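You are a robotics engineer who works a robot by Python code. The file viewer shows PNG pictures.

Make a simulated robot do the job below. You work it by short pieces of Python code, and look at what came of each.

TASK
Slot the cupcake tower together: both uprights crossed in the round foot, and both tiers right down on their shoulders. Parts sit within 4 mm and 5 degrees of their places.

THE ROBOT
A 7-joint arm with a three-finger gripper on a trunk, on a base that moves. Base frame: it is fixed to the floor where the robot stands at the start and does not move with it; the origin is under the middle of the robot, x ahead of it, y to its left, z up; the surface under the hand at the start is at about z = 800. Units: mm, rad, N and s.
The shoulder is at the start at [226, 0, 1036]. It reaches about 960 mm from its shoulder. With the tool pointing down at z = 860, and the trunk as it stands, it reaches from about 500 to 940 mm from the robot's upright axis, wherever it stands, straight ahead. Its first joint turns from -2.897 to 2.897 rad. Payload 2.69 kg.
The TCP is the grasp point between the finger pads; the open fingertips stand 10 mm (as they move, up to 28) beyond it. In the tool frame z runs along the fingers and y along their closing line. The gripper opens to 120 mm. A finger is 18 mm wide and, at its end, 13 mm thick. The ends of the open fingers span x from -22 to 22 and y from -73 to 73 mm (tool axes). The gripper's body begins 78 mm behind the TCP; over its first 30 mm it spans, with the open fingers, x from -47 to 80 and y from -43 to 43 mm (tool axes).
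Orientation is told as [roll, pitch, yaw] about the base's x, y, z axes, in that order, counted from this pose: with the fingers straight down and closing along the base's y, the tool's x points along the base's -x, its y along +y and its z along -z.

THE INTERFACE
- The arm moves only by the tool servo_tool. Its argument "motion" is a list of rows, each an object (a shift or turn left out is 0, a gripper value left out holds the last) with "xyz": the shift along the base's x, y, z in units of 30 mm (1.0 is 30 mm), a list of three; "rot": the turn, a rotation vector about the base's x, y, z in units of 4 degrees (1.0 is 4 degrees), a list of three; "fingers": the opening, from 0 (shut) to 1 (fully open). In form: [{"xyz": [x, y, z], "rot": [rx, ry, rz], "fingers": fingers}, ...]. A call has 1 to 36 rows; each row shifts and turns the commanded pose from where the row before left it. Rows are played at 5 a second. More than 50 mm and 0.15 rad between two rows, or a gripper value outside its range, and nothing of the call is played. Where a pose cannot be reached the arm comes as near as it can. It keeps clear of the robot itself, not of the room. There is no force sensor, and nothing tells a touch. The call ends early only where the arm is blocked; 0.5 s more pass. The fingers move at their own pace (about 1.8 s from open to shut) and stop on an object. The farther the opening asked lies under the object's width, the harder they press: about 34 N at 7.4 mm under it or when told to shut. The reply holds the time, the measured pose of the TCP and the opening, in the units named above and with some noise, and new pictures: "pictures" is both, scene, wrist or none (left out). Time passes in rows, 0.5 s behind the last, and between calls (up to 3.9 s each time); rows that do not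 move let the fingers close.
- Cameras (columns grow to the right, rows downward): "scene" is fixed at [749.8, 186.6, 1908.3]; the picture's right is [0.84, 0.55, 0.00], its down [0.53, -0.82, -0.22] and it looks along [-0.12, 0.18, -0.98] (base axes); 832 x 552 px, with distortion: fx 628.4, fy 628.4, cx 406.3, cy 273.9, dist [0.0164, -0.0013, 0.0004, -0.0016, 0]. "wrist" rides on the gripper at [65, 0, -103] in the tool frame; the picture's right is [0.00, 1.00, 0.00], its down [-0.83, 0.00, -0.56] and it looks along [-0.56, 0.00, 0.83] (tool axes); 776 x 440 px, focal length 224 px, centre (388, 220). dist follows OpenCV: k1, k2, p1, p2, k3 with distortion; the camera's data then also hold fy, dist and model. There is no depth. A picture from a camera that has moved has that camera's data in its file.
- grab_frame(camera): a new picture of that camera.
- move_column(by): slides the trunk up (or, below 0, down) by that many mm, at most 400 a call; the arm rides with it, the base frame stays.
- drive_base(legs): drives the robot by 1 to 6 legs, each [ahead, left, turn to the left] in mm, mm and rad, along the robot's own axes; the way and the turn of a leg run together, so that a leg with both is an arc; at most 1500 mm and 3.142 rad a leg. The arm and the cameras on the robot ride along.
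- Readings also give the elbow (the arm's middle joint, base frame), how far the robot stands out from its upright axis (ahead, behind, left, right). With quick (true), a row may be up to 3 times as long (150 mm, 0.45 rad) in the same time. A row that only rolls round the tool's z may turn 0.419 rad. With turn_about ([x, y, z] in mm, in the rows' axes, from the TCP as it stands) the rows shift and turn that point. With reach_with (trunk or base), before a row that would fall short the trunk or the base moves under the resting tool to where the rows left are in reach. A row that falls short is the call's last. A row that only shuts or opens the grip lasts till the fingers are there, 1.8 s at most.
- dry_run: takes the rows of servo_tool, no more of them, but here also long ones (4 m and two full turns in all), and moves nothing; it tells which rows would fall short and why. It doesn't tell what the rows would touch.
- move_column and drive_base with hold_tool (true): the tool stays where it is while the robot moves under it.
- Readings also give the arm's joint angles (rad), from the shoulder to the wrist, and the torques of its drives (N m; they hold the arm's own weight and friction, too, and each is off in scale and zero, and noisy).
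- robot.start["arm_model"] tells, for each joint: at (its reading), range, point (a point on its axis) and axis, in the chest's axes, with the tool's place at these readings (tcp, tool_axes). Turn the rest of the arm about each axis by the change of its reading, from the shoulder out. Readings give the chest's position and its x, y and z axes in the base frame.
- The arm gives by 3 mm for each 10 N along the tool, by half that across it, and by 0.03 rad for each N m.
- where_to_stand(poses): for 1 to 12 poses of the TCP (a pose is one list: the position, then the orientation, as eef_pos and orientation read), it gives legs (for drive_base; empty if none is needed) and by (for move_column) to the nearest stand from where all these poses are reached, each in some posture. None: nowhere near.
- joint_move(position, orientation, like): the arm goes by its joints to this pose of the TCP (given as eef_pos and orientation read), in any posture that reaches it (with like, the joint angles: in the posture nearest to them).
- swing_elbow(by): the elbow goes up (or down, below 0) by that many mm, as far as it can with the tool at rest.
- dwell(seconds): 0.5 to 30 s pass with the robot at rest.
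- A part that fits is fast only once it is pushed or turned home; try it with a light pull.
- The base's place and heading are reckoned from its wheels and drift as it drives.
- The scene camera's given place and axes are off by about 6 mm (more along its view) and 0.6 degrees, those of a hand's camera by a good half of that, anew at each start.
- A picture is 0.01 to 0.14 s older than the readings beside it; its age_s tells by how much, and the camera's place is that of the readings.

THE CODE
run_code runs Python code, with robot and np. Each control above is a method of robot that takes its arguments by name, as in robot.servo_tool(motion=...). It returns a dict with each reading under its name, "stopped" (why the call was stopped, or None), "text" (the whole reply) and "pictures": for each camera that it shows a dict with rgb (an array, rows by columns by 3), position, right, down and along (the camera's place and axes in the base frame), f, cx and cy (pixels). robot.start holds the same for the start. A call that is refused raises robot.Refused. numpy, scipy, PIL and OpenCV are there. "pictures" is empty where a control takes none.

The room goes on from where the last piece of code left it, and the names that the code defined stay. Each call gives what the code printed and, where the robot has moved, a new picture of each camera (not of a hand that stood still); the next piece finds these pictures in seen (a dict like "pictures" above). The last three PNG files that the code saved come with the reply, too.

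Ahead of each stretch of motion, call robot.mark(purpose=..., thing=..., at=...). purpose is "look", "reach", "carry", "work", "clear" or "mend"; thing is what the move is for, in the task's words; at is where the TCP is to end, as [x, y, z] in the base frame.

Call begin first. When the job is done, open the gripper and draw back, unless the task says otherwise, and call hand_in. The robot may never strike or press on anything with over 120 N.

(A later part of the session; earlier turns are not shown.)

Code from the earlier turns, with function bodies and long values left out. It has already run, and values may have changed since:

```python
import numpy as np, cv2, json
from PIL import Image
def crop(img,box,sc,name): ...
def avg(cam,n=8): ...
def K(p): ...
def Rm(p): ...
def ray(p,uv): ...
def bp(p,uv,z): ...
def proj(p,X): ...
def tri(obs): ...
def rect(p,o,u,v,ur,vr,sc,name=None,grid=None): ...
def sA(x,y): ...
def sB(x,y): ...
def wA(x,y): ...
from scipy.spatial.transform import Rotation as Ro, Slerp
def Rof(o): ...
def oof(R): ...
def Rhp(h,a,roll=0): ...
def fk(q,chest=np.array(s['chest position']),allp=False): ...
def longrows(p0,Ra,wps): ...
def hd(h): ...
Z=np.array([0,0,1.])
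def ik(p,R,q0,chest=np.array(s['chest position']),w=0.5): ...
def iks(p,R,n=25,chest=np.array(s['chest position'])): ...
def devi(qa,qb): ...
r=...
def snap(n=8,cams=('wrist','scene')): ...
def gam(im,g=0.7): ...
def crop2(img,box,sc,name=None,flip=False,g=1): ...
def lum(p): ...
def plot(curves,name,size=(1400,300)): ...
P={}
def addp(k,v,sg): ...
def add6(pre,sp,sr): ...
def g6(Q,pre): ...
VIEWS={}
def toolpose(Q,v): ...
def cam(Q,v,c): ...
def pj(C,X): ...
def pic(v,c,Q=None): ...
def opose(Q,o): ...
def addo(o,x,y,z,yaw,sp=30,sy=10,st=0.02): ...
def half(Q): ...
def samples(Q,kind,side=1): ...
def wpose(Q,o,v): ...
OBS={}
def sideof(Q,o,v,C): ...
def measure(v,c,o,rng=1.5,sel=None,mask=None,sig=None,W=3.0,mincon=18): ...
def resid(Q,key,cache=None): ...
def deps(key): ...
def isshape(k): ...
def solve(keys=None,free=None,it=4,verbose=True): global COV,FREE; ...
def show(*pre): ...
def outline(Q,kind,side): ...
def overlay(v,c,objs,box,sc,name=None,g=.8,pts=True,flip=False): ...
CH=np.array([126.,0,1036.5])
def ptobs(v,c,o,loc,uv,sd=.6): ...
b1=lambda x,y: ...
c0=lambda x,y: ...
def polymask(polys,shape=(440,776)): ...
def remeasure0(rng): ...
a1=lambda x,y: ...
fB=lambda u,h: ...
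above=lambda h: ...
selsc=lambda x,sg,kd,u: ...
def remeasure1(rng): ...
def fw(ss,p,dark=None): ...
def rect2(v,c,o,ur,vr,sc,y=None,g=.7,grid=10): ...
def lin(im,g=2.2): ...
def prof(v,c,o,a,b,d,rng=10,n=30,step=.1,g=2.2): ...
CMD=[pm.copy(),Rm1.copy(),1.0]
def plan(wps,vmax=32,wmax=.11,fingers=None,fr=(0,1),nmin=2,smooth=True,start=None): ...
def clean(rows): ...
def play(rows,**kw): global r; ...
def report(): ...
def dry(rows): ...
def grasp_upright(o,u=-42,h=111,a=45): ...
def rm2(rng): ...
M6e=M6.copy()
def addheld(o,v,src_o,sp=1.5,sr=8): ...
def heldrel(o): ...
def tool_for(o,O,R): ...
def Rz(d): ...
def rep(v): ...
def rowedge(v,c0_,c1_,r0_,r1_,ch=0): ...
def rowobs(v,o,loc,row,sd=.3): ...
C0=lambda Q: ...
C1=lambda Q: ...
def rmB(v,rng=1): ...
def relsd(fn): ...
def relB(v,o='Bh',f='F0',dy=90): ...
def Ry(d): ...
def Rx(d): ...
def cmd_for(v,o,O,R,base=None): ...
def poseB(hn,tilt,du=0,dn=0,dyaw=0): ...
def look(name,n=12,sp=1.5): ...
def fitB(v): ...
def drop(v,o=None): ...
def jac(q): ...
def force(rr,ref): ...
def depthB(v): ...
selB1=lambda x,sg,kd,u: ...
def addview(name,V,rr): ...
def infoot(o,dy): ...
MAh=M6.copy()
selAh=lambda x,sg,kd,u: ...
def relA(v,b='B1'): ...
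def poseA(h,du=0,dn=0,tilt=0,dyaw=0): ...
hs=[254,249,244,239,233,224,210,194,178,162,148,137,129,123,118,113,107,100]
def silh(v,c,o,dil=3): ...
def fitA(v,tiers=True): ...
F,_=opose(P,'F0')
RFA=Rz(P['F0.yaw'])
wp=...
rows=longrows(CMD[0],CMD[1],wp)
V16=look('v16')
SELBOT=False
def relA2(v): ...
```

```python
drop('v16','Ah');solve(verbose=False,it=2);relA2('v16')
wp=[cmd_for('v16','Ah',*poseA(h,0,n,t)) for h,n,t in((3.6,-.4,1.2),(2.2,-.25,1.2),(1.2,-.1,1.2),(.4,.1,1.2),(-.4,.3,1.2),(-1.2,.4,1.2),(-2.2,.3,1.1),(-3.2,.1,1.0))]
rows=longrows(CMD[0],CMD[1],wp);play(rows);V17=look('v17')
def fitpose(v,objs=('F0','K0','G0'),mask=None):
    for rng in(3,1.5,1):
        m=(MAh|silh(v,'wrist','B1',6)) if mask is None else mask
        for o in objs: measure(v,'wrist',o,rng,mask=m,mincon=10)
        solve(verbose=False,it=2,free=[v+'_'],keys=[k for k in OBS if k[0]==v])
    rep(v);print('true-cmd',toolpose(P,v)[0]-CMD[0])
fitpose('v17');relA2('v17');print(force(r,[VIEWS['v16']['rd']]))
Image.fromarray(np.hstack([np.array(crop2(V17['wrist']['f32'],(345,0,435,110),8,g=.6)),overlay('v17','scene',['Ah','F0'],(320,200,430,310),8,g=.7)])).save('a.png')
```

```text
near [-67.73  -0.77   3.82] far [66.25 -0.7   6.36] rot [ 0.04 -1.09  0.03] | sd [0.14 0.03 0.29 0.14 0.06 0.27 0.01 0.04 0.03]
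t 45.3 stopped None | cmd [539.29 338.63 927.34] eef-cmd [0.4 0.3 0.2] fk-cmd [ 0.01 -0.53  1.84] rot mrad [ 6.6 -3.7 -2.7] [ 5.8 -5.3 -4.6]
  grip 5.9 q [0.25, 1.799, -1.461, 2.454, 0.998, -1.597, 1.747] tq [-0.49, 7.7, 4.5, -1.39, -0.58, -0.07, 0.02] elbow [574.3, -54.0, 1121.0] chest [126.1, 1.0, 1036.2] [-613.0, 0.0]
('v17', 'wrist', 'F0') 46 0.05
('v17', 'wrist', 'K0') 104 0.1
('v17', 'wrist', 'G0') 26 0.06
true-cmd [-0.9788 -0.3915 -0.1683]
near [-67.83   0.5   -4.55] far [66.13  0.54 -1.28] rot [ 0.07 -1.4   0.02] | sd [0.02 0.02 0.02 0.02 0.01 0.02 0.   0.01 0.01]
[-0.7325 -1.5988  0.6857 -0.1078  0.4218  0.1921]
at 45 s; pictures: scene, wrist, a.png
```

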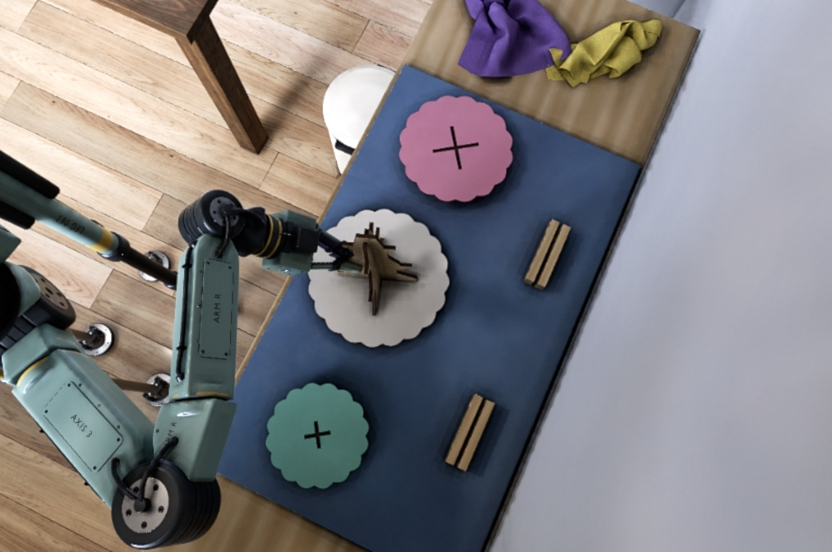

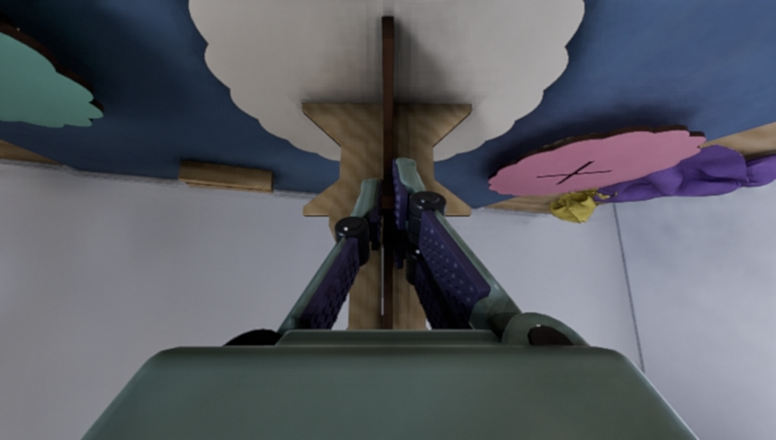

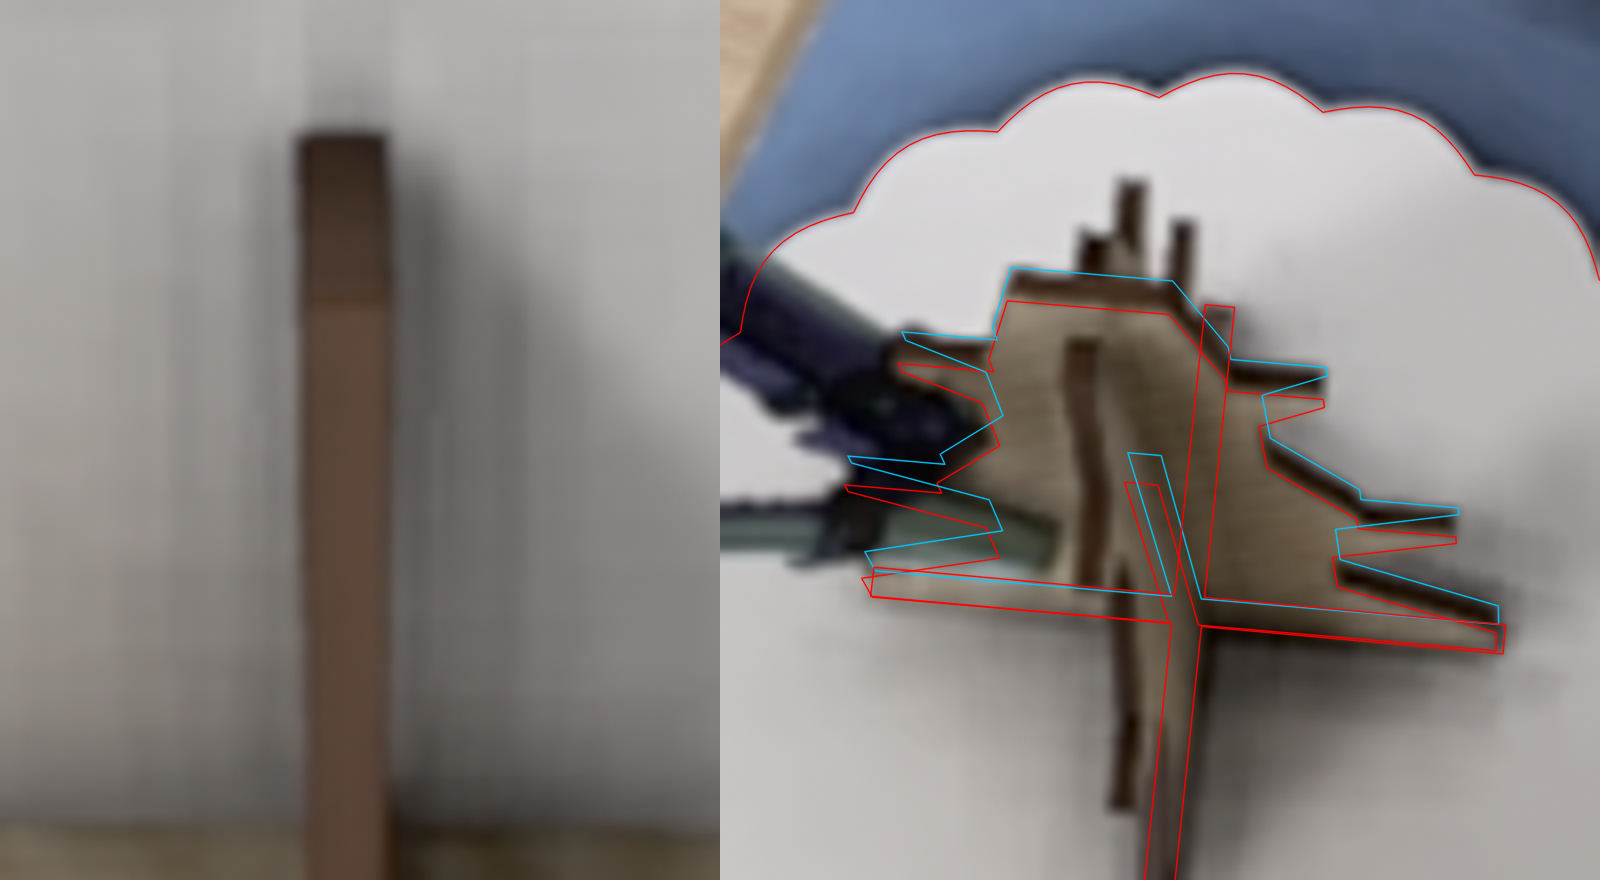

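```python
wp=[cmd_for('v17','Ah',*poseA(h,0,n,t)) for h,n,t in((-4.5,.4,1.0),(-7,.3,.6),(-9.5,.2,.2),(-12,.2,0),(-14.5,.2,0),(-17,.2,-.1),(-19.5,.2,-.2),(-21,.2,-.3))]
rows=longrows(CMD[0],CMD[1],wp);play(rows);V18=look('v18',sp=2)
fitpose('v18');relA2('v18');print(force(r,[VIEWS['v16']['rd'],VIEWS['v17']['rd']]))
def depthA(v):
    row=rowedge(v,386,391,33,46);C=cam(P,v,'wrist');hs=np.arange(-3,16,.02)
    X=F+RFA@[-69.4,0,0]+hs[:,None]*Z;return row,hs[np.abs(pj(C,X)[:,1]-row).argmin()]
print(depthA('v18'))
Image.fromarray(np.hstack([np.array(crop2(V18['wrist']['f32'],(345,0,435,110),8,g=.6)),np.array(crop2(V18['scene']['f32'],(320,200,430,310),8,g=.7))])).save('a.png')
```

```text
t 47.1 stopped None | cmd [542.79 340.38 910.69] eef-cmd [-1.9  1.1  7.8] fk-cmd [-0.45  1.45  8.47] rot mrad [  7.5 -18.9  -0.3] [  8.7 -20.3  -1.7]
  grip 5.9 q [0.237, 1.784, -1.487, 2.435, 0.986, -1.592, 1.735] tq [-0.29, 4.67, -0.77, -0.73, 1.62, 0.58, 0.09] elbow [576.5, -48.1, 1114.1] chest [124.8, -1.4, 1036.6] [-613.0, 0.0]
('v18', 'wrist', 'F0') 48 0.05
('v18', 'wrist', 'K0') 106 0.09
('v18', 'wrist', 'G0') 25 0.06
true-cmd [-1.5677  0.4496  7.3875]
near [-65.74   0.49 -13.32] far [ 68.25   0.46 -12.18] rot [-0.43 -0.48 -0.01] | sd [0.01 0.02 0.02 0.01 0.01 0.01 0.   0.01 0.01]
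[  1.0525   0.0124 -13.0967   0.0077   0.5382   0.2055]
(np.float64(37.03320517462391), np.float64(6.240000000000009))
at 47 s; pictures: scene, wrist, a.png
```

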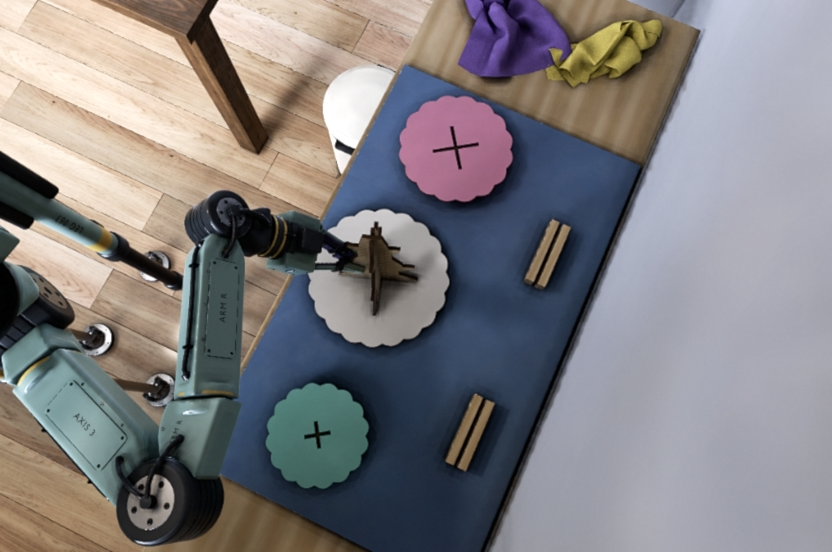

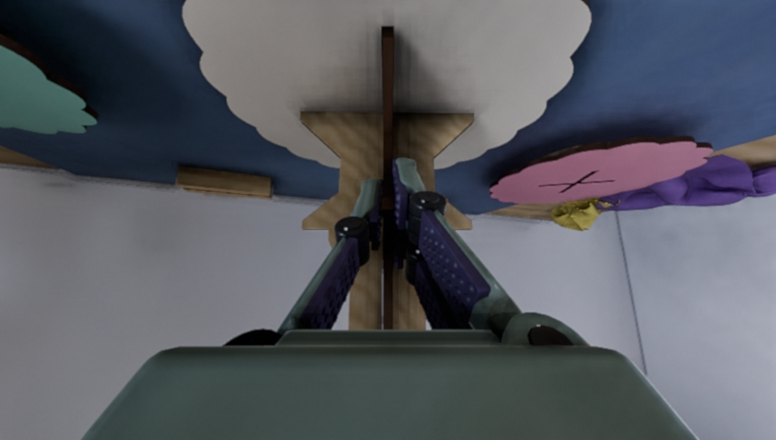

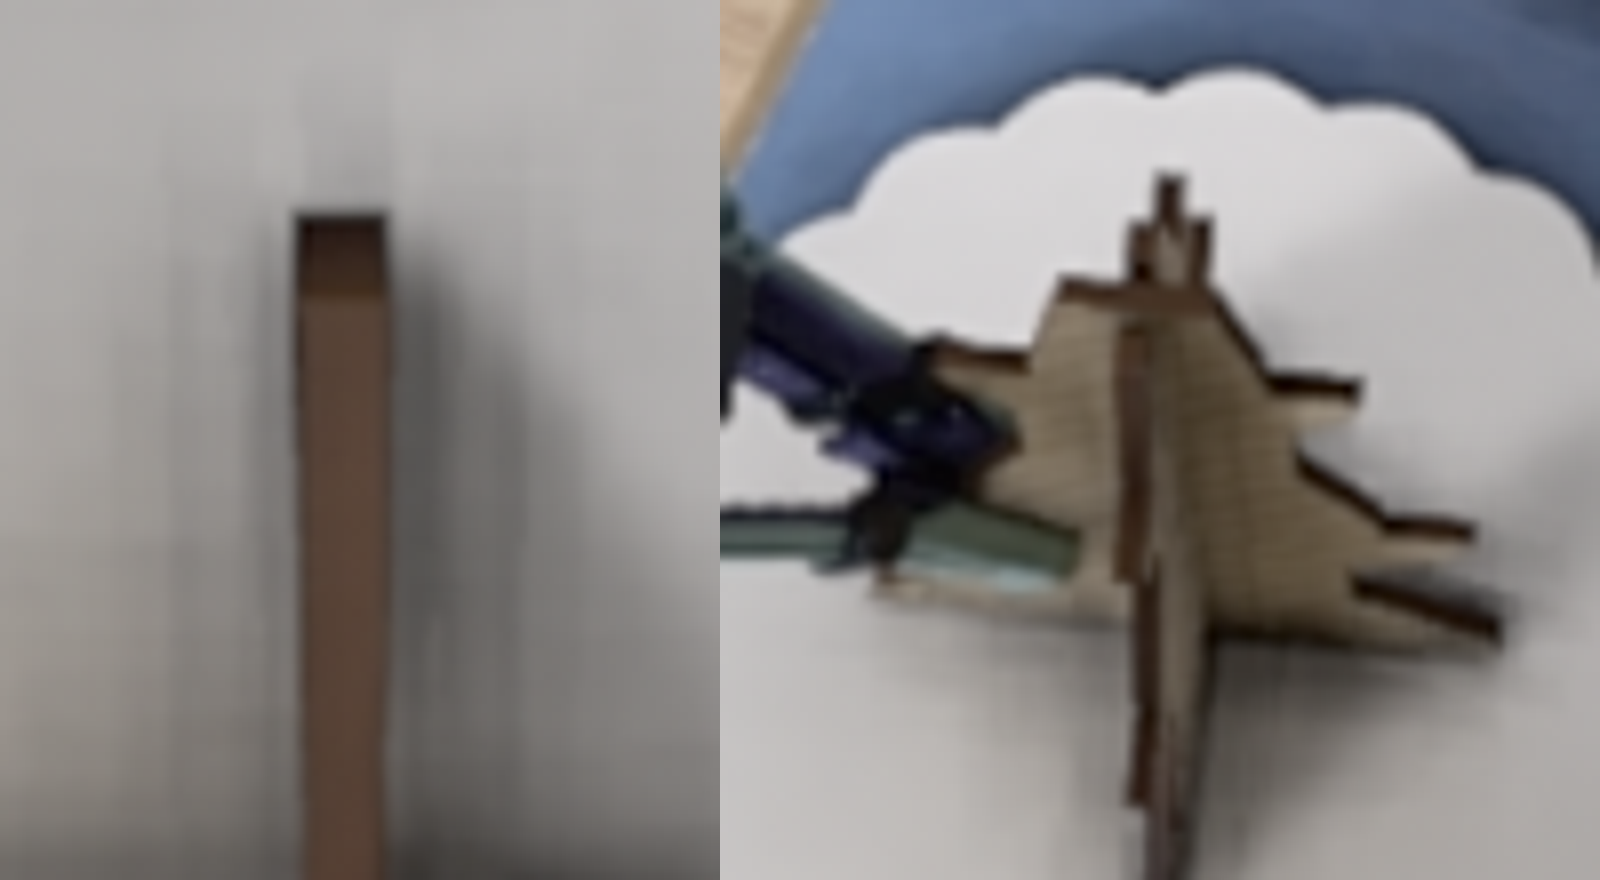

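```python
def circ(v,c,cen,rad,z,im,box,sc,col):
    th=np.linspace(0,2*np.pi,100);X=np.c_[cen[0]+rad*np.cos(th),cen[1]+rad*np.sin(th),np.full(100,z)];u=pj(cam(P,v,c),X)
    cv2.polylines(im,[(((u-box[:2]+.5)*sc-.5)*16).astype(np.int32)],True,col,1,cv2.LINE_AA,4)
Kc,_=opose(P,'K0');Gc,_=opose(P,'G0');MAT=P['F0.z']-20;print(Kc,Gc,MAT)
ims=[]
for v,box in(('v3',(430,200,530,245)),('v9',(270,175,370,220)),('v1',(450,170,550,215))):
    im=np.array(crop2(VIEWS[v]['wrist']['f32'],box,10,g=.45));ims.append(im.copy())
    for rad,col in((40,(255,0,0)),(55,(0,255,0))): circ(v,'wrist',Kc,rad,MAT,im,box,10,col)
    ims[-1]=np.hstack([ims[-1],im])
Image.fromarray(np.vstack(ims)).save('a.png')
p=pic('v0','scene');rect(p,(0,0,MAT),(1,0,0),(0,1,0),(330,760),(-60,800),1.3,'b.png',50);
```

```text
[565.3078 637.2391 837.1444] [648.1644  81.405  837.3933] 804.427896440157
at 47 s; pictures: a.png, b.png
```

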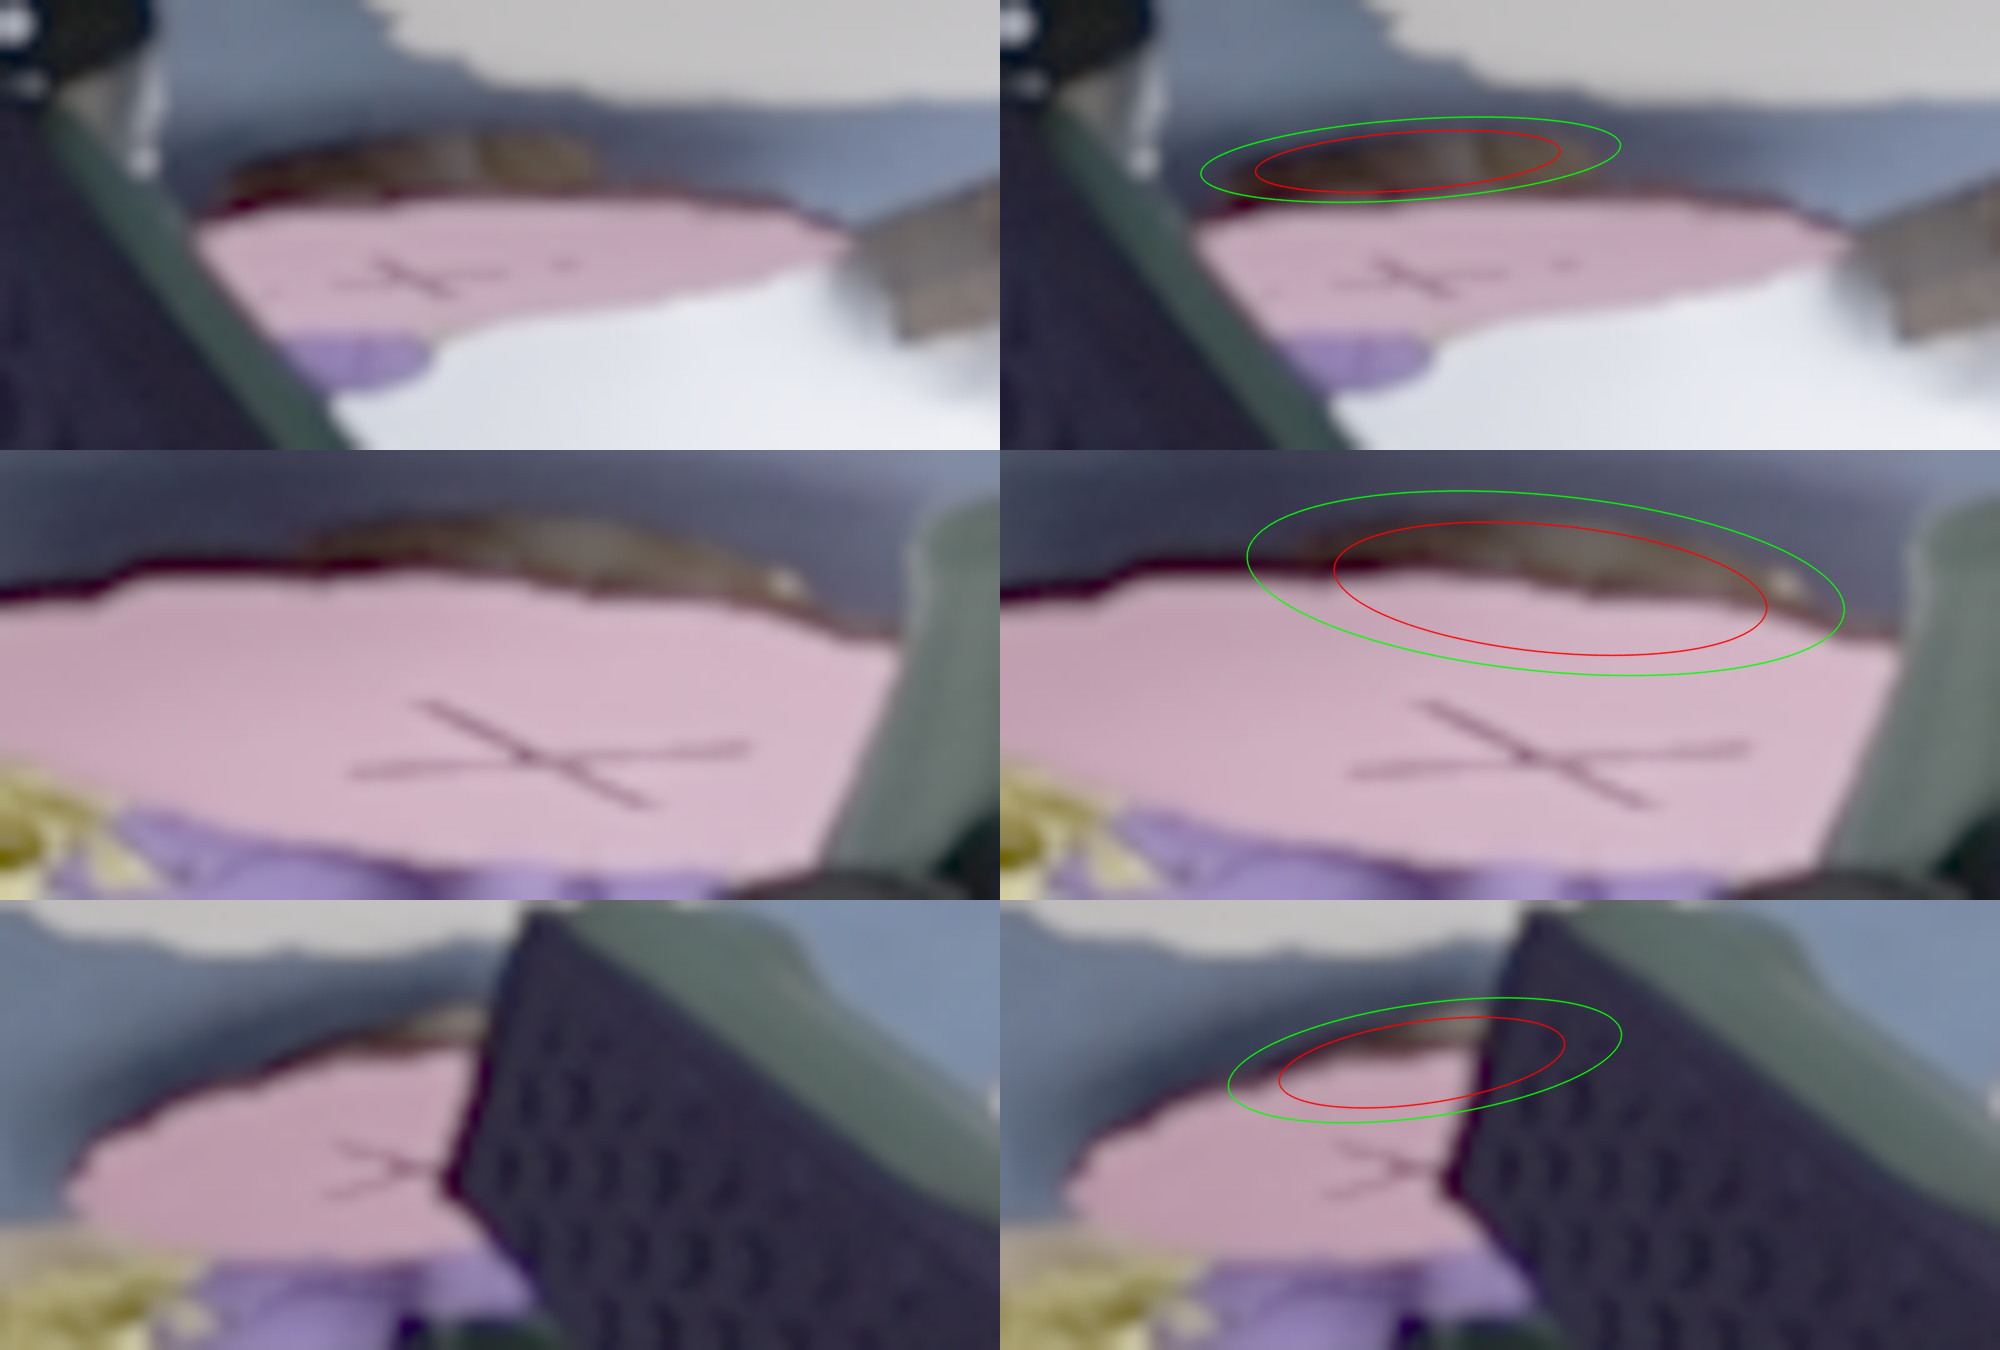

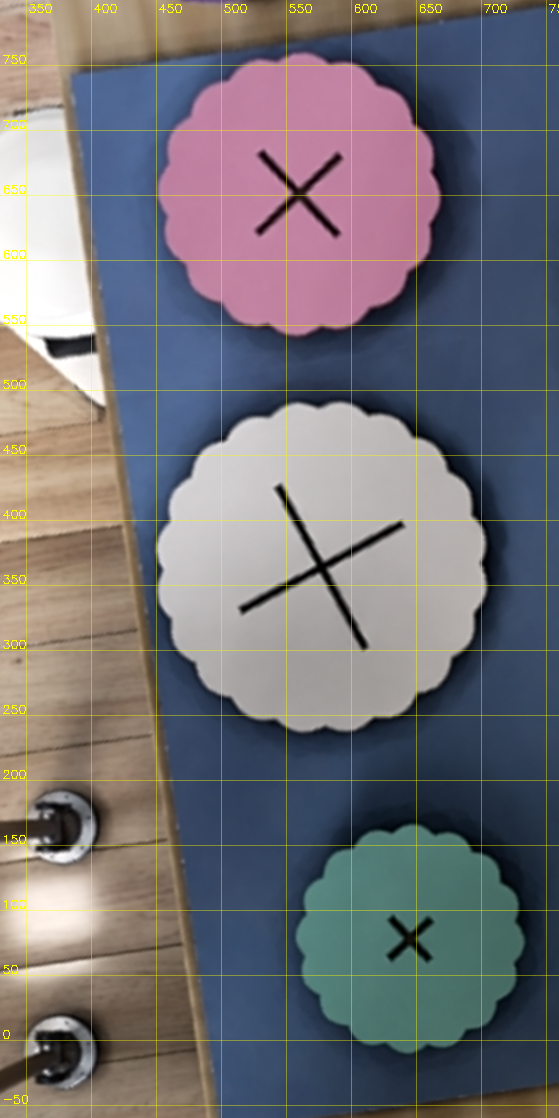

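```python
X18,R18=toolpose(P,'v18');rel=(X18+[0,0,-.5],Rhp(P['F0.yaw'],45))
def tierpath(phi,roll,tilt_mid=20,c=Kc,rg=95):
    Rg=Rhp(phi,6,roll);g=np.array([*(c-rg*hd(phi))[:2],MAT+44]);pre=g-55*Rg[:,2]
    psi=phi+75;Rp=Rhp(psi,0,roll);pl=F-rg*hd(psi);pl[2]=1080
    w=[rel,(rel[0]-32*hd(28)+55*Z,rel[1]),(np.array([475,400,965]),Rhp(32,34,roll*.3)),(np.array([445,490,900]),Rhp(phi-2,15,roll*.8)),(pre,Rg),(g,Rg),(g+60*Z,Rg),
       (g+[15,-20,200],Rhp(phi+8,tilt_mid*.7,roll)),(np.array([540,490,1140]),Rhp(phi+28,tilt_mid,roll)),(np.array([575,390,1145]),Rhp(phi+52,tilt_mid*.7,roll)),(pl+40*Z,Rp),(pl,Rp),(pl-160*Z,Rp),(pl-160*Z-60*hd(psi),Rp)]
    return w
np.set_printoptions(precision=2)
for phi in(30,42):
  for roll in(90,-90):
    w=tierpath(phi,roll);print(phi,roll,robot.dry_run(motion=clean(longrows(CMD[0],CMD[1],w)))['text'][:400])
    if phi==42:
      q=np.array(r['joint angles'])
      for a,b in zip(w[:-1],w[1:]):
        sl=Slerp([0,1],Ro.from_matrix([a[1],b[1]]))
        for t in(.25,.5,.75,1): q,e=ik(a[0]+(b[0]-a[0])*t,sl(t).as_matrix(),q,w=.5)
        print('   ',b[0].round(),q,round(e,1),fk(q,allp=True)[2][3].round())
```

```text
30 90 would fall short: row 4, 5 (row 4: joint 6, 7 at its end (1 is at the shoulder); short by 24.0 mm and 0.175 rad; another posture of the arm reaches the last pose; with reach_with the robot looks for a place from which the rows are in reach)
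30 -90 every row is in reach
42 90 every row is in reach
    [513. 326. 973.] [ 0.25  1.84 -1.29  2.48  1.18 -1.67  1.74] 0.0 [ 568.  -53. 1142.]
    [475 400 965] [-0.05  1.78 -1.44  2.44  0.88 -1.82  2.32] 0.0 [ 574.   51. 1118.]
    [445 490 900] [-0.28  1.48 -1.77  2.31  0.1  -1.87  3.  ] 0.0 [561. 131. 998.]
    [454. 537. 854.] [-0.24  1.02 -1.74  2.11 -0.46 -1.64  3.  ] 0.0 [513. 106. 845.]
    [495. 574. 848.] [-0.26  1.01 -1.66  1.96 -0.43 -1.49  3.  ] 0.0 [511. 111. 845.]
    [495. 574. 908.] [-0.28  1.08 -1.55  2.03 -0.33 -1.55  2.92] 0.0 [521. 123. 868.]
    [ 510.  554. 1048.] [-0.25  1.27 -1.2   2.14  0.21 -1.57  2.66] 0.0 [555. 118. 945.]
    [ 540  490 1140] [-0.04  1.34 -0.86  2.12  0.89 -1.37  2.23] 0.0 [580.  40. 978.]
    [ 575  390 1145] [ 0.17  1.1  -0.64  2.06  1.51 -1.25  1.54] 0.0 [559. -35. 901.]
    [ 623.  276. 1120.] [ 0.19  0.91 -0.42  1.75  2.08 -1.51  0.96] 0.0 [527. -45. 842.]
    [ 623.  276. 1080.] [ 0.21  0.83 -0.44  1.77  2.05 -1.53  0.9 ] 0.0 [509. -45. 817.]
    [623. 276. 920.] [ 0.26  0.53 -0.52  1.72  1.94 -1.65  0.61] 0.0 [432. -38. 743.]
    [650. 223. 920.] [ 0.32  0.58 -0.48  1.63  2.   -1.76  0.58] 0.0 [443. -56. 754.]
42 -90 every row is in reach
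    [513. 326. 973.] [ 0.25  1.84 -1.29  2.48  1.18 -1.67  1.74] 0.0 [ 568.  -53. 1142.]
    [475 400 965] [-0.03  1.99 -1.52  2.44  0.98 -1.65  1.5 ] 0.0 [ 552.   44. 1187.]
    [445 490 900] [-0.5   2.07 -2.1   2.31  0.51 -1.67  1.09] 0.0 [ 496.  182. 1193.]
    [454. 537. 854.] [-0.71  1.97 -2.37  2.11  0.33 -1.71  0.92] 0.0 [ 468.  241. 1155.]
    [495. 574. 848.] [-0.7   1.96 -2.4   1.96  0.3  -1.57  0.89] 0.0 [ 473.  239. 1148.]
    [495. 574. 908.] [-0.65  2.09 -2.31  2.03  0.38 -1.52  0.84] 0.0 [ 468.  216. 1195.]
    [ 510.  554. 1048.] [-0.15  2.16 -1.71  2.14  0.58 -1.2   0.35] 0.0 [ 518.   79. 1235.]
    [ 540  490 1140] [ 0.37  2.16 -1.33  2.12  1.07 -0.59 -0.31] 0.0 [ 511.  -76. 1246.]
    [ 575  390 1145] [ 0.56  1.57 -1.11  2.06  1.96 -0.65 -1.72] 0.0 [ 547. -165. 1054.]
    [ 623.  276. 1120.] [ 0.52  1.13 -0.9   1.75  2.42 -1.23 -2.41] 0.0 [ 530. -143.  904.]
    [ 623.  276. 1080.] [ 0.55  1.05 -0.94  1.77  2.39 -1.25 -2.46] 0.0 [ 517. -144.  878.]
    [623. 276. 920.] [ 0.65  0.79 -1.12  1.72  2.25 -1.36 -2.71] 0.0 [ 457. -135.  794.]
    [650. 223. 920.] [ 0.69  0.82 -1.08  1.63  2.31 -1.48 -2.74] 0.0 [ 457. -152.  804.]
at 47 s; pictures: scene, wrist
```

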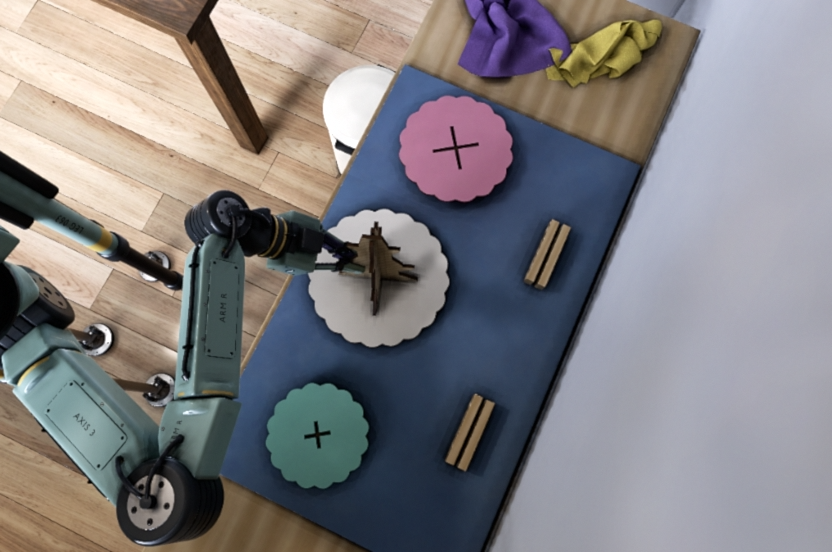

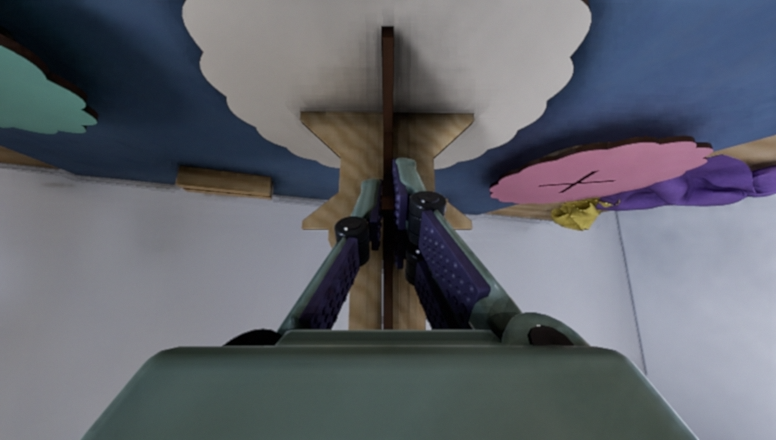

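```python
def segd(a,b,p):
    d=b-a;t=np.clip((p-a)@d/(d@d),0,1);return np.linalg.norm(a+t[:,None]*d-p,axis=1).min()
TW=np.array([F+[0,0,h]+hd(28+90*k)*w for h,w in((242,14),(193,39),(93,62),(150,26),(220,18)) for k in range(4)])
def clear(q,rg=97,Rd=105):
    X,Rt,Pp,AX=fk(q,CH,True);c=X+rg*Rt[:,2];th=np.linspace(0,6.28,24)
    D=np.vstack([c+rr*(np.cos(th)[:,None]*Rt[:,0]+np.sin(th)[:,None]*Rt[:,2]) for rr in(Rd,Rd*.66,Rd*.33,0)])
    dd=np.linalg.norm(D[:,None]-TW[None],axis=2).min()
    return dict(hand=round(segd(X-60*Rt[:,2],Pp[5],TW)-60),fore=round(segd(Pp[4],Pp[5],TW)-50),elb=round(np.linalg.norm(TW-Pp[3],axis=1).min()-70),disc=round(dd),dz=round(D[:,2].min()),tilt=round(np.degrees(np.arccos(abs(Rt[2,1])))))
Rg=Rhp(43.2,6,-90);g=np.array([*(Kc-97*hd(43.2))[:2],MAT+44])
qg,_=ik(g,Rg,np.array([-0.7,1.96,-2.4,1.96,0.3,-1.57,0.89]))
for ps,hs_ in(((495,571,1000),43.2),((500,560,1130),48),((510,540,1150),55)):
  q=qg
  for t in np.linspace(.1,1,8): q,e=ik(g+(np.array(ps)-g)*t,Rhp(43.2+(hs_-43.2)*t,6,-90),q)
  qs=q
  for ze,seed in((1130,[0.6,1.8,-1.4,1.75,-0.3,1.2,0]),(1130,[0.6,2.05,-1.6,1.75,0,1.1,-.3])):
    pe=F-97*hd(118.2);pe[2]=ze;qe,e=ik(pe,Rhp(118.2,6,-90),np.array(seed))
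    print(qs,qe,round(e,1),fk(qe,allp=True)[2][3].round(),'dev',round(devi(qs,qe)))
    for t in np.linspace(0,1,7): print('     ',fk(qs+(qe-qs)*t)[0].round(),clear(qs+(qe-qs)*t))
```

```text
[-0.44  2.16 -2.02  2.09  0.44 -1.46  0.62] [ 0.72  1.7  -1.39  1.7  -0.05  1.09  0.24] 0.0 [ 515. -210. 1091.] dev 78
      [ 495.  571. 1000.] {'hand': 114, 'fore': 122, 'elb': 193, 'disc': 139, 'dz': 978, 'tilt': 6}
      [521. 599. 987.] {'hand': 84, 'fore': 78, 'elb': 211, 'disc': 172, 'dz': 936, 'tilt': 15}
      [ 545.  601. 1004.] {'hand': 26, 'fore': 29, 'elb': 250, 'disc': 192, 'dz': 943, 'tilt': 20}
      [ 571.  571. 1040.] {'hand': -40, 'fore': -23, 'elb': 299, 'disc': 171, 'dz': 984, 'tilt': 20}
      [ 598.  505. 1081.] {'hand': -19, 'fore': 48, 'elb': 355, 'disc': 124, 'dz': 1039, 'tilt': 16}
      [ 618.  404. 1114.] {'hand': 12, 'fore': 159, 'elb': 416, 'disc': 56, 'dz': 1088, 'tilt': 9}
      [ 626.  275. 1130.] {'hand': 99, 'fore': 272, 'elb': 477, 'disc': 53, 'dz': 1108, 'tilt': 6}
[-0.44  2.16 -2.02  2.09  0.44 -1.46  0.62] [ 0.74  1.95 -1.6   1.7   0.29  1.12 -0.03] 0.0 [ 496. -201. 1168.] dev 88
      [ 495.  571. 1000.] {'hand': 114, 'fore': 122, 'elb': 193, 'disc': 139, 'dz': 978, 'tilt': 6}
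      [538. 587. 980.] {'hand': 71, 'fore': 77, 'elb': 221, 'disc': 160, 'dz': 924, 'tilt': 16}
      [572. 581. 983.] {'hand': 6, 'fore': 22, 'elb': 264, 'disc': 169, 'dz': 911, 'tilt': 21}
      [ 600.  549. 1008.] {'hand': -56, 'fore': -18, 'elb': 317, 'disc': 151, 'dz': 935, 'tilt': 22}
      [ 621.  487. 1047.] {'hand': -19, 'fore': 61, 'elb': 372, 'disc': 98, 'dz': 987, 'tilt': 19}
      [ 631.  395. 1090.] {'hand': 11, 'fore': 166, 'elb': 430, 'disc': 33, 'dz': 1050, 'tilt': 12}
      [ 626.  275. 1130.] {'hand': 99, 'fore': 272, 'elb': 487, 'disc': 53, 'dz': 1108, 'tilt': 6}
[-0.15  2.16 -1.57  2.1   0.56 -1.31  0.27] [ 0.72  1.7  -1.39  1.7  -0.05  1.09  0.24] 0.0 [ 515. -210. 1091.] dev 77
      [ 500.  560. 1130.] {'hand': 133, 'fore': 160, 'elb': 257, 'disc': 166, 'dz': 1108, 'tilt': 6}
      [ 531.  580. 1137.] {'hand': 100, 'fore': 116, 'elb': 279, 'disc': 198, 'dz': 1112, 'tilt': 8}
      [ 560.  572. 1152.] {'hand': 56, 'fore': 72, 'elb': 312, 'disc': 205, 'dz': 1129, 'tilt': 9}
      [ 586.  535. 1164.] {'hand': 40, 'fore': 63, 'elb': 348, 'disc': 183, 'dz': 1147, 'tilt': 8}
      [ 607.  471. 1167.] {'hand': 44, 'fore': 109, 'elb': 388, 'disc': 137, 'dz': 1156, 'tilt': 5}
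      [ 621.  383. 1155.] {'hand': 47, 'fore': 188, 'elb': 432, 'disc': 89, 'dz': 1146, 'tilt': 3}
      [ 626.  275. 1130.] {'hand': 99, 'fore': 272, 'elb': 477, 'disc': 53, 'dz': 1108, 'tilt': 6}
[-0.15  2.16 -1.57  2.1   0.56 -1.31  0.27] [ 0.74  1.95 -1.6   1.7   0.29  1.12 -0.03] 0.0 [ 496. -201. 1168.] dev 81
      [ 500.  560. 1130.] {'hand': 133, 'fore': 160, 'elb': 257, 'disc': 166, 'dz': 1108, 'tilt': 6}
      [ 540.  575. 1122.] {'hand': 92, 'fore': 114, 'elb': 286, 'disc': 188, 'dz': 1090, 'tilt': 9}
      [ 574.  565. 1121.] {'hand': 42, 'fore': 64, 'elb': 322, 'disc': 188, 'dz': 1086, 'tilt': 10}
      [ 602.  529. 1125.] {'hand': 22, 'fore': 58, 'elb': 362, 'disc': 162, 'dz': 1090, 'tilt': 10}
      [ 621.  467. 1129.] {'hand': 23, 'fore': 108, 'elb': 402, 'disc': 110, 'dz': 1099, 'tilt': 9}
      [ 629.  382. 1131.] {'hand': 36, 'fore': 188, 'elb': 445, 'disc': 65, 'dz': 1106, 'tilt': 7}
      [ 626.  275. 1130.] {'hand': 99, 'fore': 272, 'elb': 487, 'disc': 53, 'dz': 1108, 'tilt': 6}
[ 0.03  2.16 -1.47  2.15  0.56 -1.11  0.21] [ 0.72  1.7  -1.39  1.7  -0.05  1.09  0.24] 0.0 [ 515. -210. 1091.] dev 65
      [ 510.  540. 1150.] {'hand': 114, 'fore': 161, 'elb': 303, 'disc': 164, 'dz': 1128, 'tilt': 6}
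      [ 535.  552. 1163.] {'hand': 89, 'fore': 118, 'elb': 323, 'disc': 188, 'dz': 1144, 'tilt': 6}
      [ 560.  540. 1177.] {'hand': 63, 'fore': 86, 'elb': 349, 'disc': 191, 'dz': 1162, 'tilt': 6}
      [ 583.  504. 1184.] {'hand': 57, 'fore': 91, 'elb': 377, 'disc': 170, 'dz': 1174, 'tilt': 5}
      [ 603.  446. 1180.] {'hand': 55, 'fore': 133, 'elb': 409, 'disc': 132, 'dz': 1174, 'tilt': 3}
      [ 618.  369. 1161.] {'hand': 54, 'fore': 201, 'elb': 442, 'disc': 95, 'dz': 1153, 'tilt': 2}
      [ 626.  275. 1130.] {'hand': 99, 'fore': 272, 'elb': 477, 'disc': 53, 'dz': 1108, 'tilt': 6}
[ 0.03  2.16 -1.47  2.15  0.56 -1.11  0.21] [ 0.74  1.95 -1.6   1.7   0.29  1.12 -0.03] 0.0 [ 496. -201. 1168.] dev 64
      [ 510.  540. 1150.] {'hand': 114, 'fore': 161, 'elb': 303, 'disc': 164, 'dz': 1128, 'tilt': 6}
      [ 543.  549. 1145.] {'hand': 79, 'fore': 114, 'elb': 329, 'disc': 177, 'dz': 1117, 'tilt': 8}
      [ 572.  536. 1144.] {'hand': 46, 'fore': 78, 'elb': 358, 'disc': 172, 'dz': 1115, 'tilt': 8}
      [ 596.  502. 1144.] {'hand': 33, 'fore': 84, 'elb': 389, 'disc': 145, 'dz': 1116, 'tilt': 8}
      [ 615.  446. 1142.] {'hand': 29, 'fore': 129, 'elb': 421, 'disc': 101, 'dz': 1116, 'tilt': 7}
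      [ 625.  369. 1137.] {'hand': 42, 'fore': 199, 'elb': 454, 'disc': 70, 'dz': 1114, 'tilt': 6}
      [ 626.  275. 1130.] {'hand': 99, 'fore': 272, 'elb': 487, 'disc': 53, 'dz': 1108, 'tilt': 6}
at 47 s; pictures: none, as the robot has not moved
```

```python
robot.mark(purpose='clear',thing='upright with the slot at its bottom',at=list(map(float,rel[0]-32*hd(28)+55*Z)))
rl=(rel[0]+[.6,0,0],rel[1])
rows=longrows(CMD[0],CMD[1],[((CMD[0]+rl[0])/2,rl[1]),rl]);rows+=[dict(fingers=.1),dict(fingers=.2),dict(fingers=.3)]
rw,_=plan([(rl[0]-34*hd(28)+58*Z,rl[1])],vmax=22,start=rl)
for x in rw: x['fingers']=.375
play(rows+rw)
robot.mark(purpose='reach',thing='pink tier',at=list(map(float,g)))
preK=g-52*Rg[:,2]+[0,0,1]
rows,path=plan([(np.array([472,398,965]),Rhp(32,34,-27)),(np.array([440,488,905]),Rhp(41,15,-72)),(preK+[-8,-10,10],Rhp(43,7,-88)),(preK,Rg)],vmax=30,wmax=.13)
print(np.array([p for p,_ in path]).round());dry(rows);play(rows);V19=look('v19',sp=1)
```

```text
t 50.5 stopped None | cmd [511.8  324.87 975.57] eef-cmd [ 0.2  0.  -0.3] fk-cmd [-0.2   0.28 -1.54] rot mrad [ 0.9 -4.   1.9] [ 1.6 -4.4  3.3]
  grip 44.7 q [0.253, 1.845, -1.286, 2.48, 1.185, -1.674, 1.74] tq [-0.12, 7.98, 4.6, -3.58, -0.95, -0.13, 0.05] elbow [568.6, -53.8, 1146.1] chest [125.5, -0.8, 1038.5] [-613.0, 0.0]
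[[509. 329. 975.]
 [502. 341. 975.]
 [492. 359. 973.]
 [483. 375. 970.]
 [475. 391. 967.]
 [469. 405. 963.]
 [463. 419. 958.]
 [457. 431. 951.]
 [451. 442. 943.]
 [446. 454. 934.]
 [443. 466. 924.]
 [441. 478. 913.]
 [440. 491. 902.]
 [442. 505. 887.]
 [447. 520. 870.]
 [453. 531. 859.]
 [457. 535. 855.]]
17 every row is in reach
t 54.3 stopped None | cmd [456.9  535.44 854.86] eef-cmd [ 1.8 -1.4 -1.3] fk-cmd [ 1.72 -0.12  0.31] rot mrad [-1.4 -4.1  3.4] [-0.2 -5.6  5.2]
  grip 44.7 q [-0.562, 1.85, -2.232, 2.129, 0.175, -1.733, 0.738] tq [0.71, 11.82, 4.27, -1.44, -0.98, -0.73, -0.02] elbow [511.1, 208.0, 1116.6] chest [125.7, -0.2, 1034.6] [-613.0, 0.0]
at 54 s; pictures: scene, wrist
```

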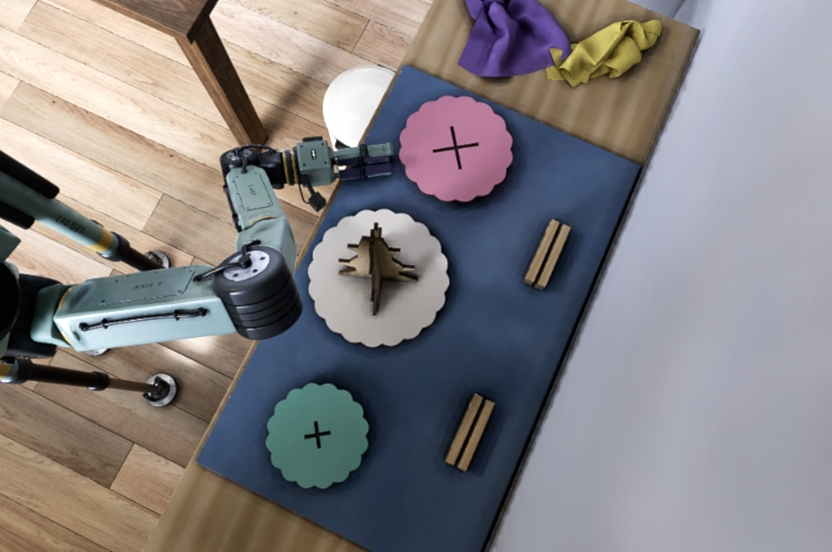

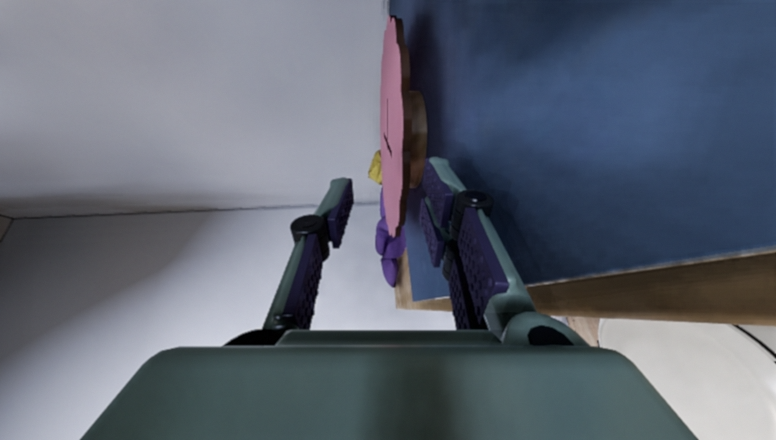

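```python
M45=polymask([[(420,154),(450,154),(468,186),(496,190),(497,225),(535,300),(590,340),(776,440),(0,440),(220,338),(258,322),(286,240),(286,214),(315,210),(328,174),(358,174),(358,230),(332,262),(316,326),(450,326),(416,262)]])
for rng in(2.5,1.5,1):
    measure('v19','wrist','K0',rng,mask=M45,mincon=10,W=2.5);solve(verbose=False,it=2,free=['v19_'] if rng>2 else None)
rep('v19');show('K0.','F0.','G0.','v19_');print(toolpose(P,'v19')[0]-CMD[0])
box=(360,0,470,260);sc=5;Kc,_=opose(P,'K0')
im=overlay('v19','wrist',['K0'],box,sc,g=.55);im0=np.array(crop2(V19['wrist']['f32'],box,sc,g=.55))
im=np.ascontiguousarray(im)
for z,col in((MAT,(255,255,0)),(MAT+2,(0,255,255))): circ('v19','wrist',Kc,47,z,im,box,sc,col)
Image.fromarray(np.rot90(np.hstack([im0,im]),-1)).save('a.png')
crop2(V19['scene']['f32'],(210,110,440,240),5,'b.png',g=.7)
```

```text
('v19', 'wrist', 'K0') 97 0.1
K0. x=565.61(0.47) y=636.94(0.55) z=837.97(0.56) yaw=43.16(0.05) a=0.02(0.01) b=0.02(0.01)
F0. x=580.46(0.36) y=360.68(0.41) z=825.22(0.55) yaw=28.20(0.05) a=0.03(0.01) b=0.00(0.01)
G0. x=648.51(0.40) y=81.31(0.44) z=838.16(0.55) yaw=43.18(0.05) a=-0.01(0.01) b=-0.01(0.02)
v19_ t0=-0.96(0.66) r0=-1.20(0.88) t1=-0.33(0.46) r1=-0.14(0.44) t2=-0.10(0.57) r2=0.11(1.14)
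[ 0.78 -0.79 -1.63]
at 54 s; pictures: a.png, b.png
```

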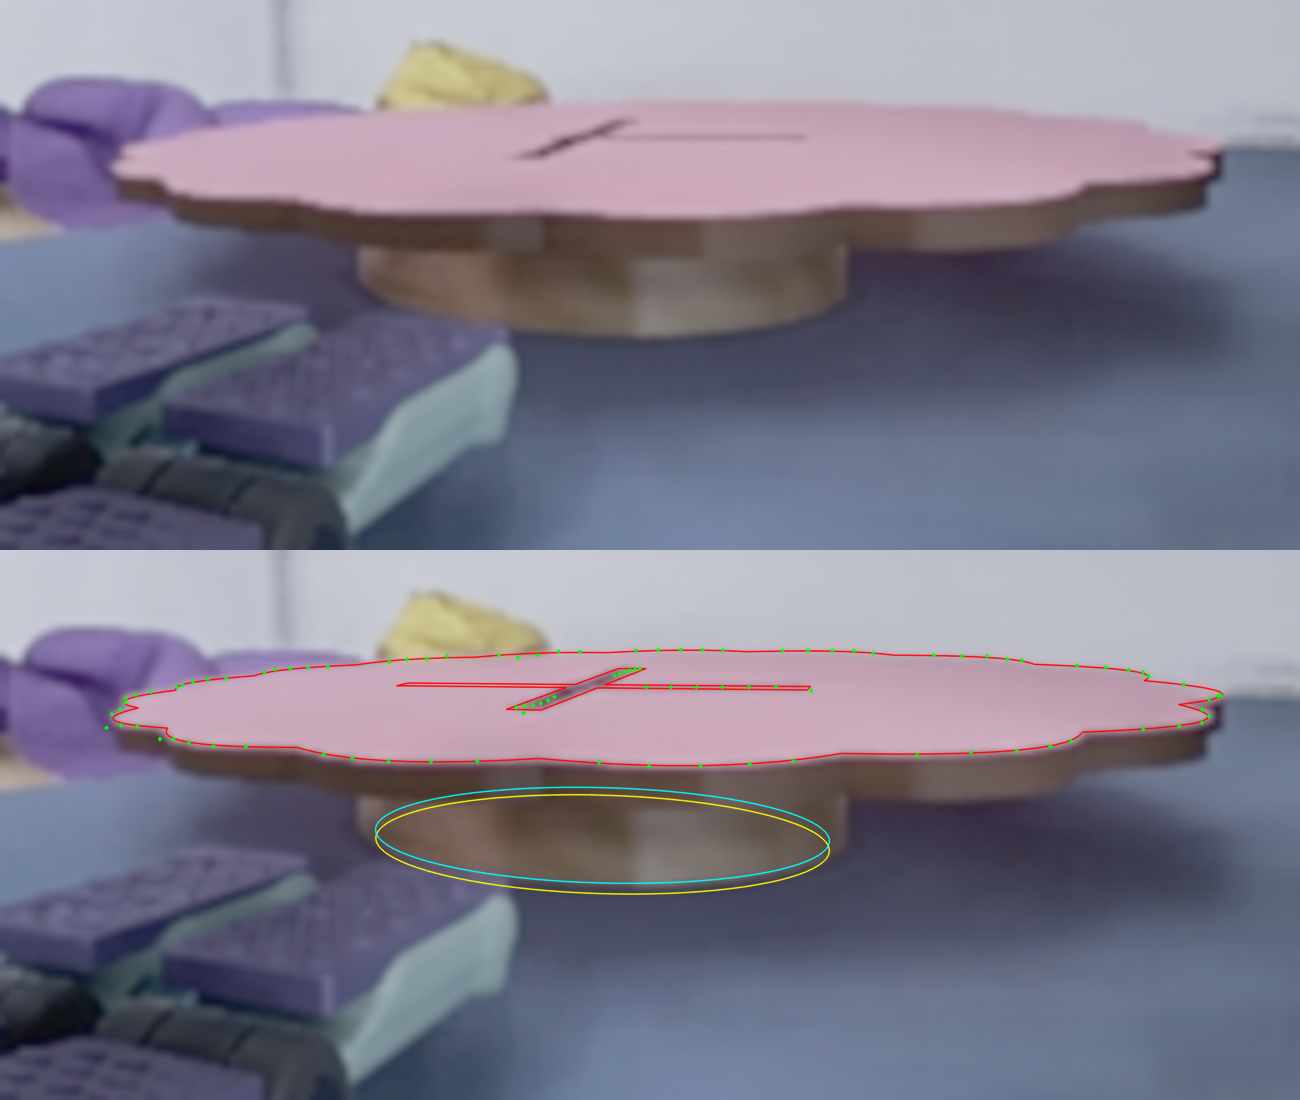

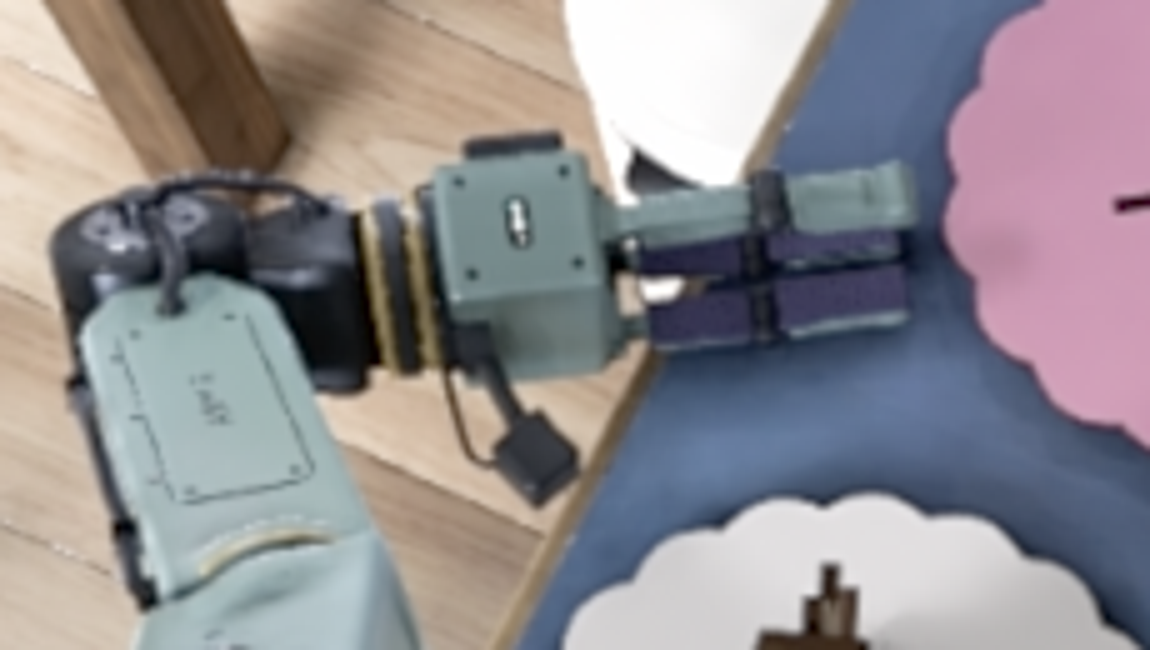

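```python
MAT=806.7;Kc,_=opose(P,'K0');Rg=Rhp(P['K0.yaw'],6,-90);g=np.array([*(Kc-96*hd(P['K0.yaw']))[:2],850.3])
rows,_=plan([(g+[-.4,.2,.9],Rg)],vmax=15)
rows+=[dict(fingers=.28),dict(fingers=.18),dict(fingers=.1),dict(fingers=0.),dict(xyz=[0,0,0])]
play(rows);V20=look('v20',sp=1)
Image.fromarray(np.rot90(np.array(crop2(V20['wrist']['f32'],(330,0,450,340),4,g=.55)),-1)).save('a.png')
```

```text
t 58.8 stopped None | cmd [495.18 571.48 851.2 ] eef-cmd [ 0.2  1.6 -0.6] fk-cmd [ 0.36  0.84 -0.14] rot mrad [-1.8 -2.7  3.8] [ 1.2 -4.2  6. ]
  grip 6.2 q [-0.525, 1.801, -2.201, 1.984, 0.126, -1.597, 0.67] tq [-0.46, 12.27, 4.72, -1.49, -1.14, -0.77, -0.01] elbow [521.5, 204.0, 1097.0] chest [125.7, -0.2, 1034.8] [-613.0, 0.0]
at 59 s; pictures: scene, wrist, a.png
```

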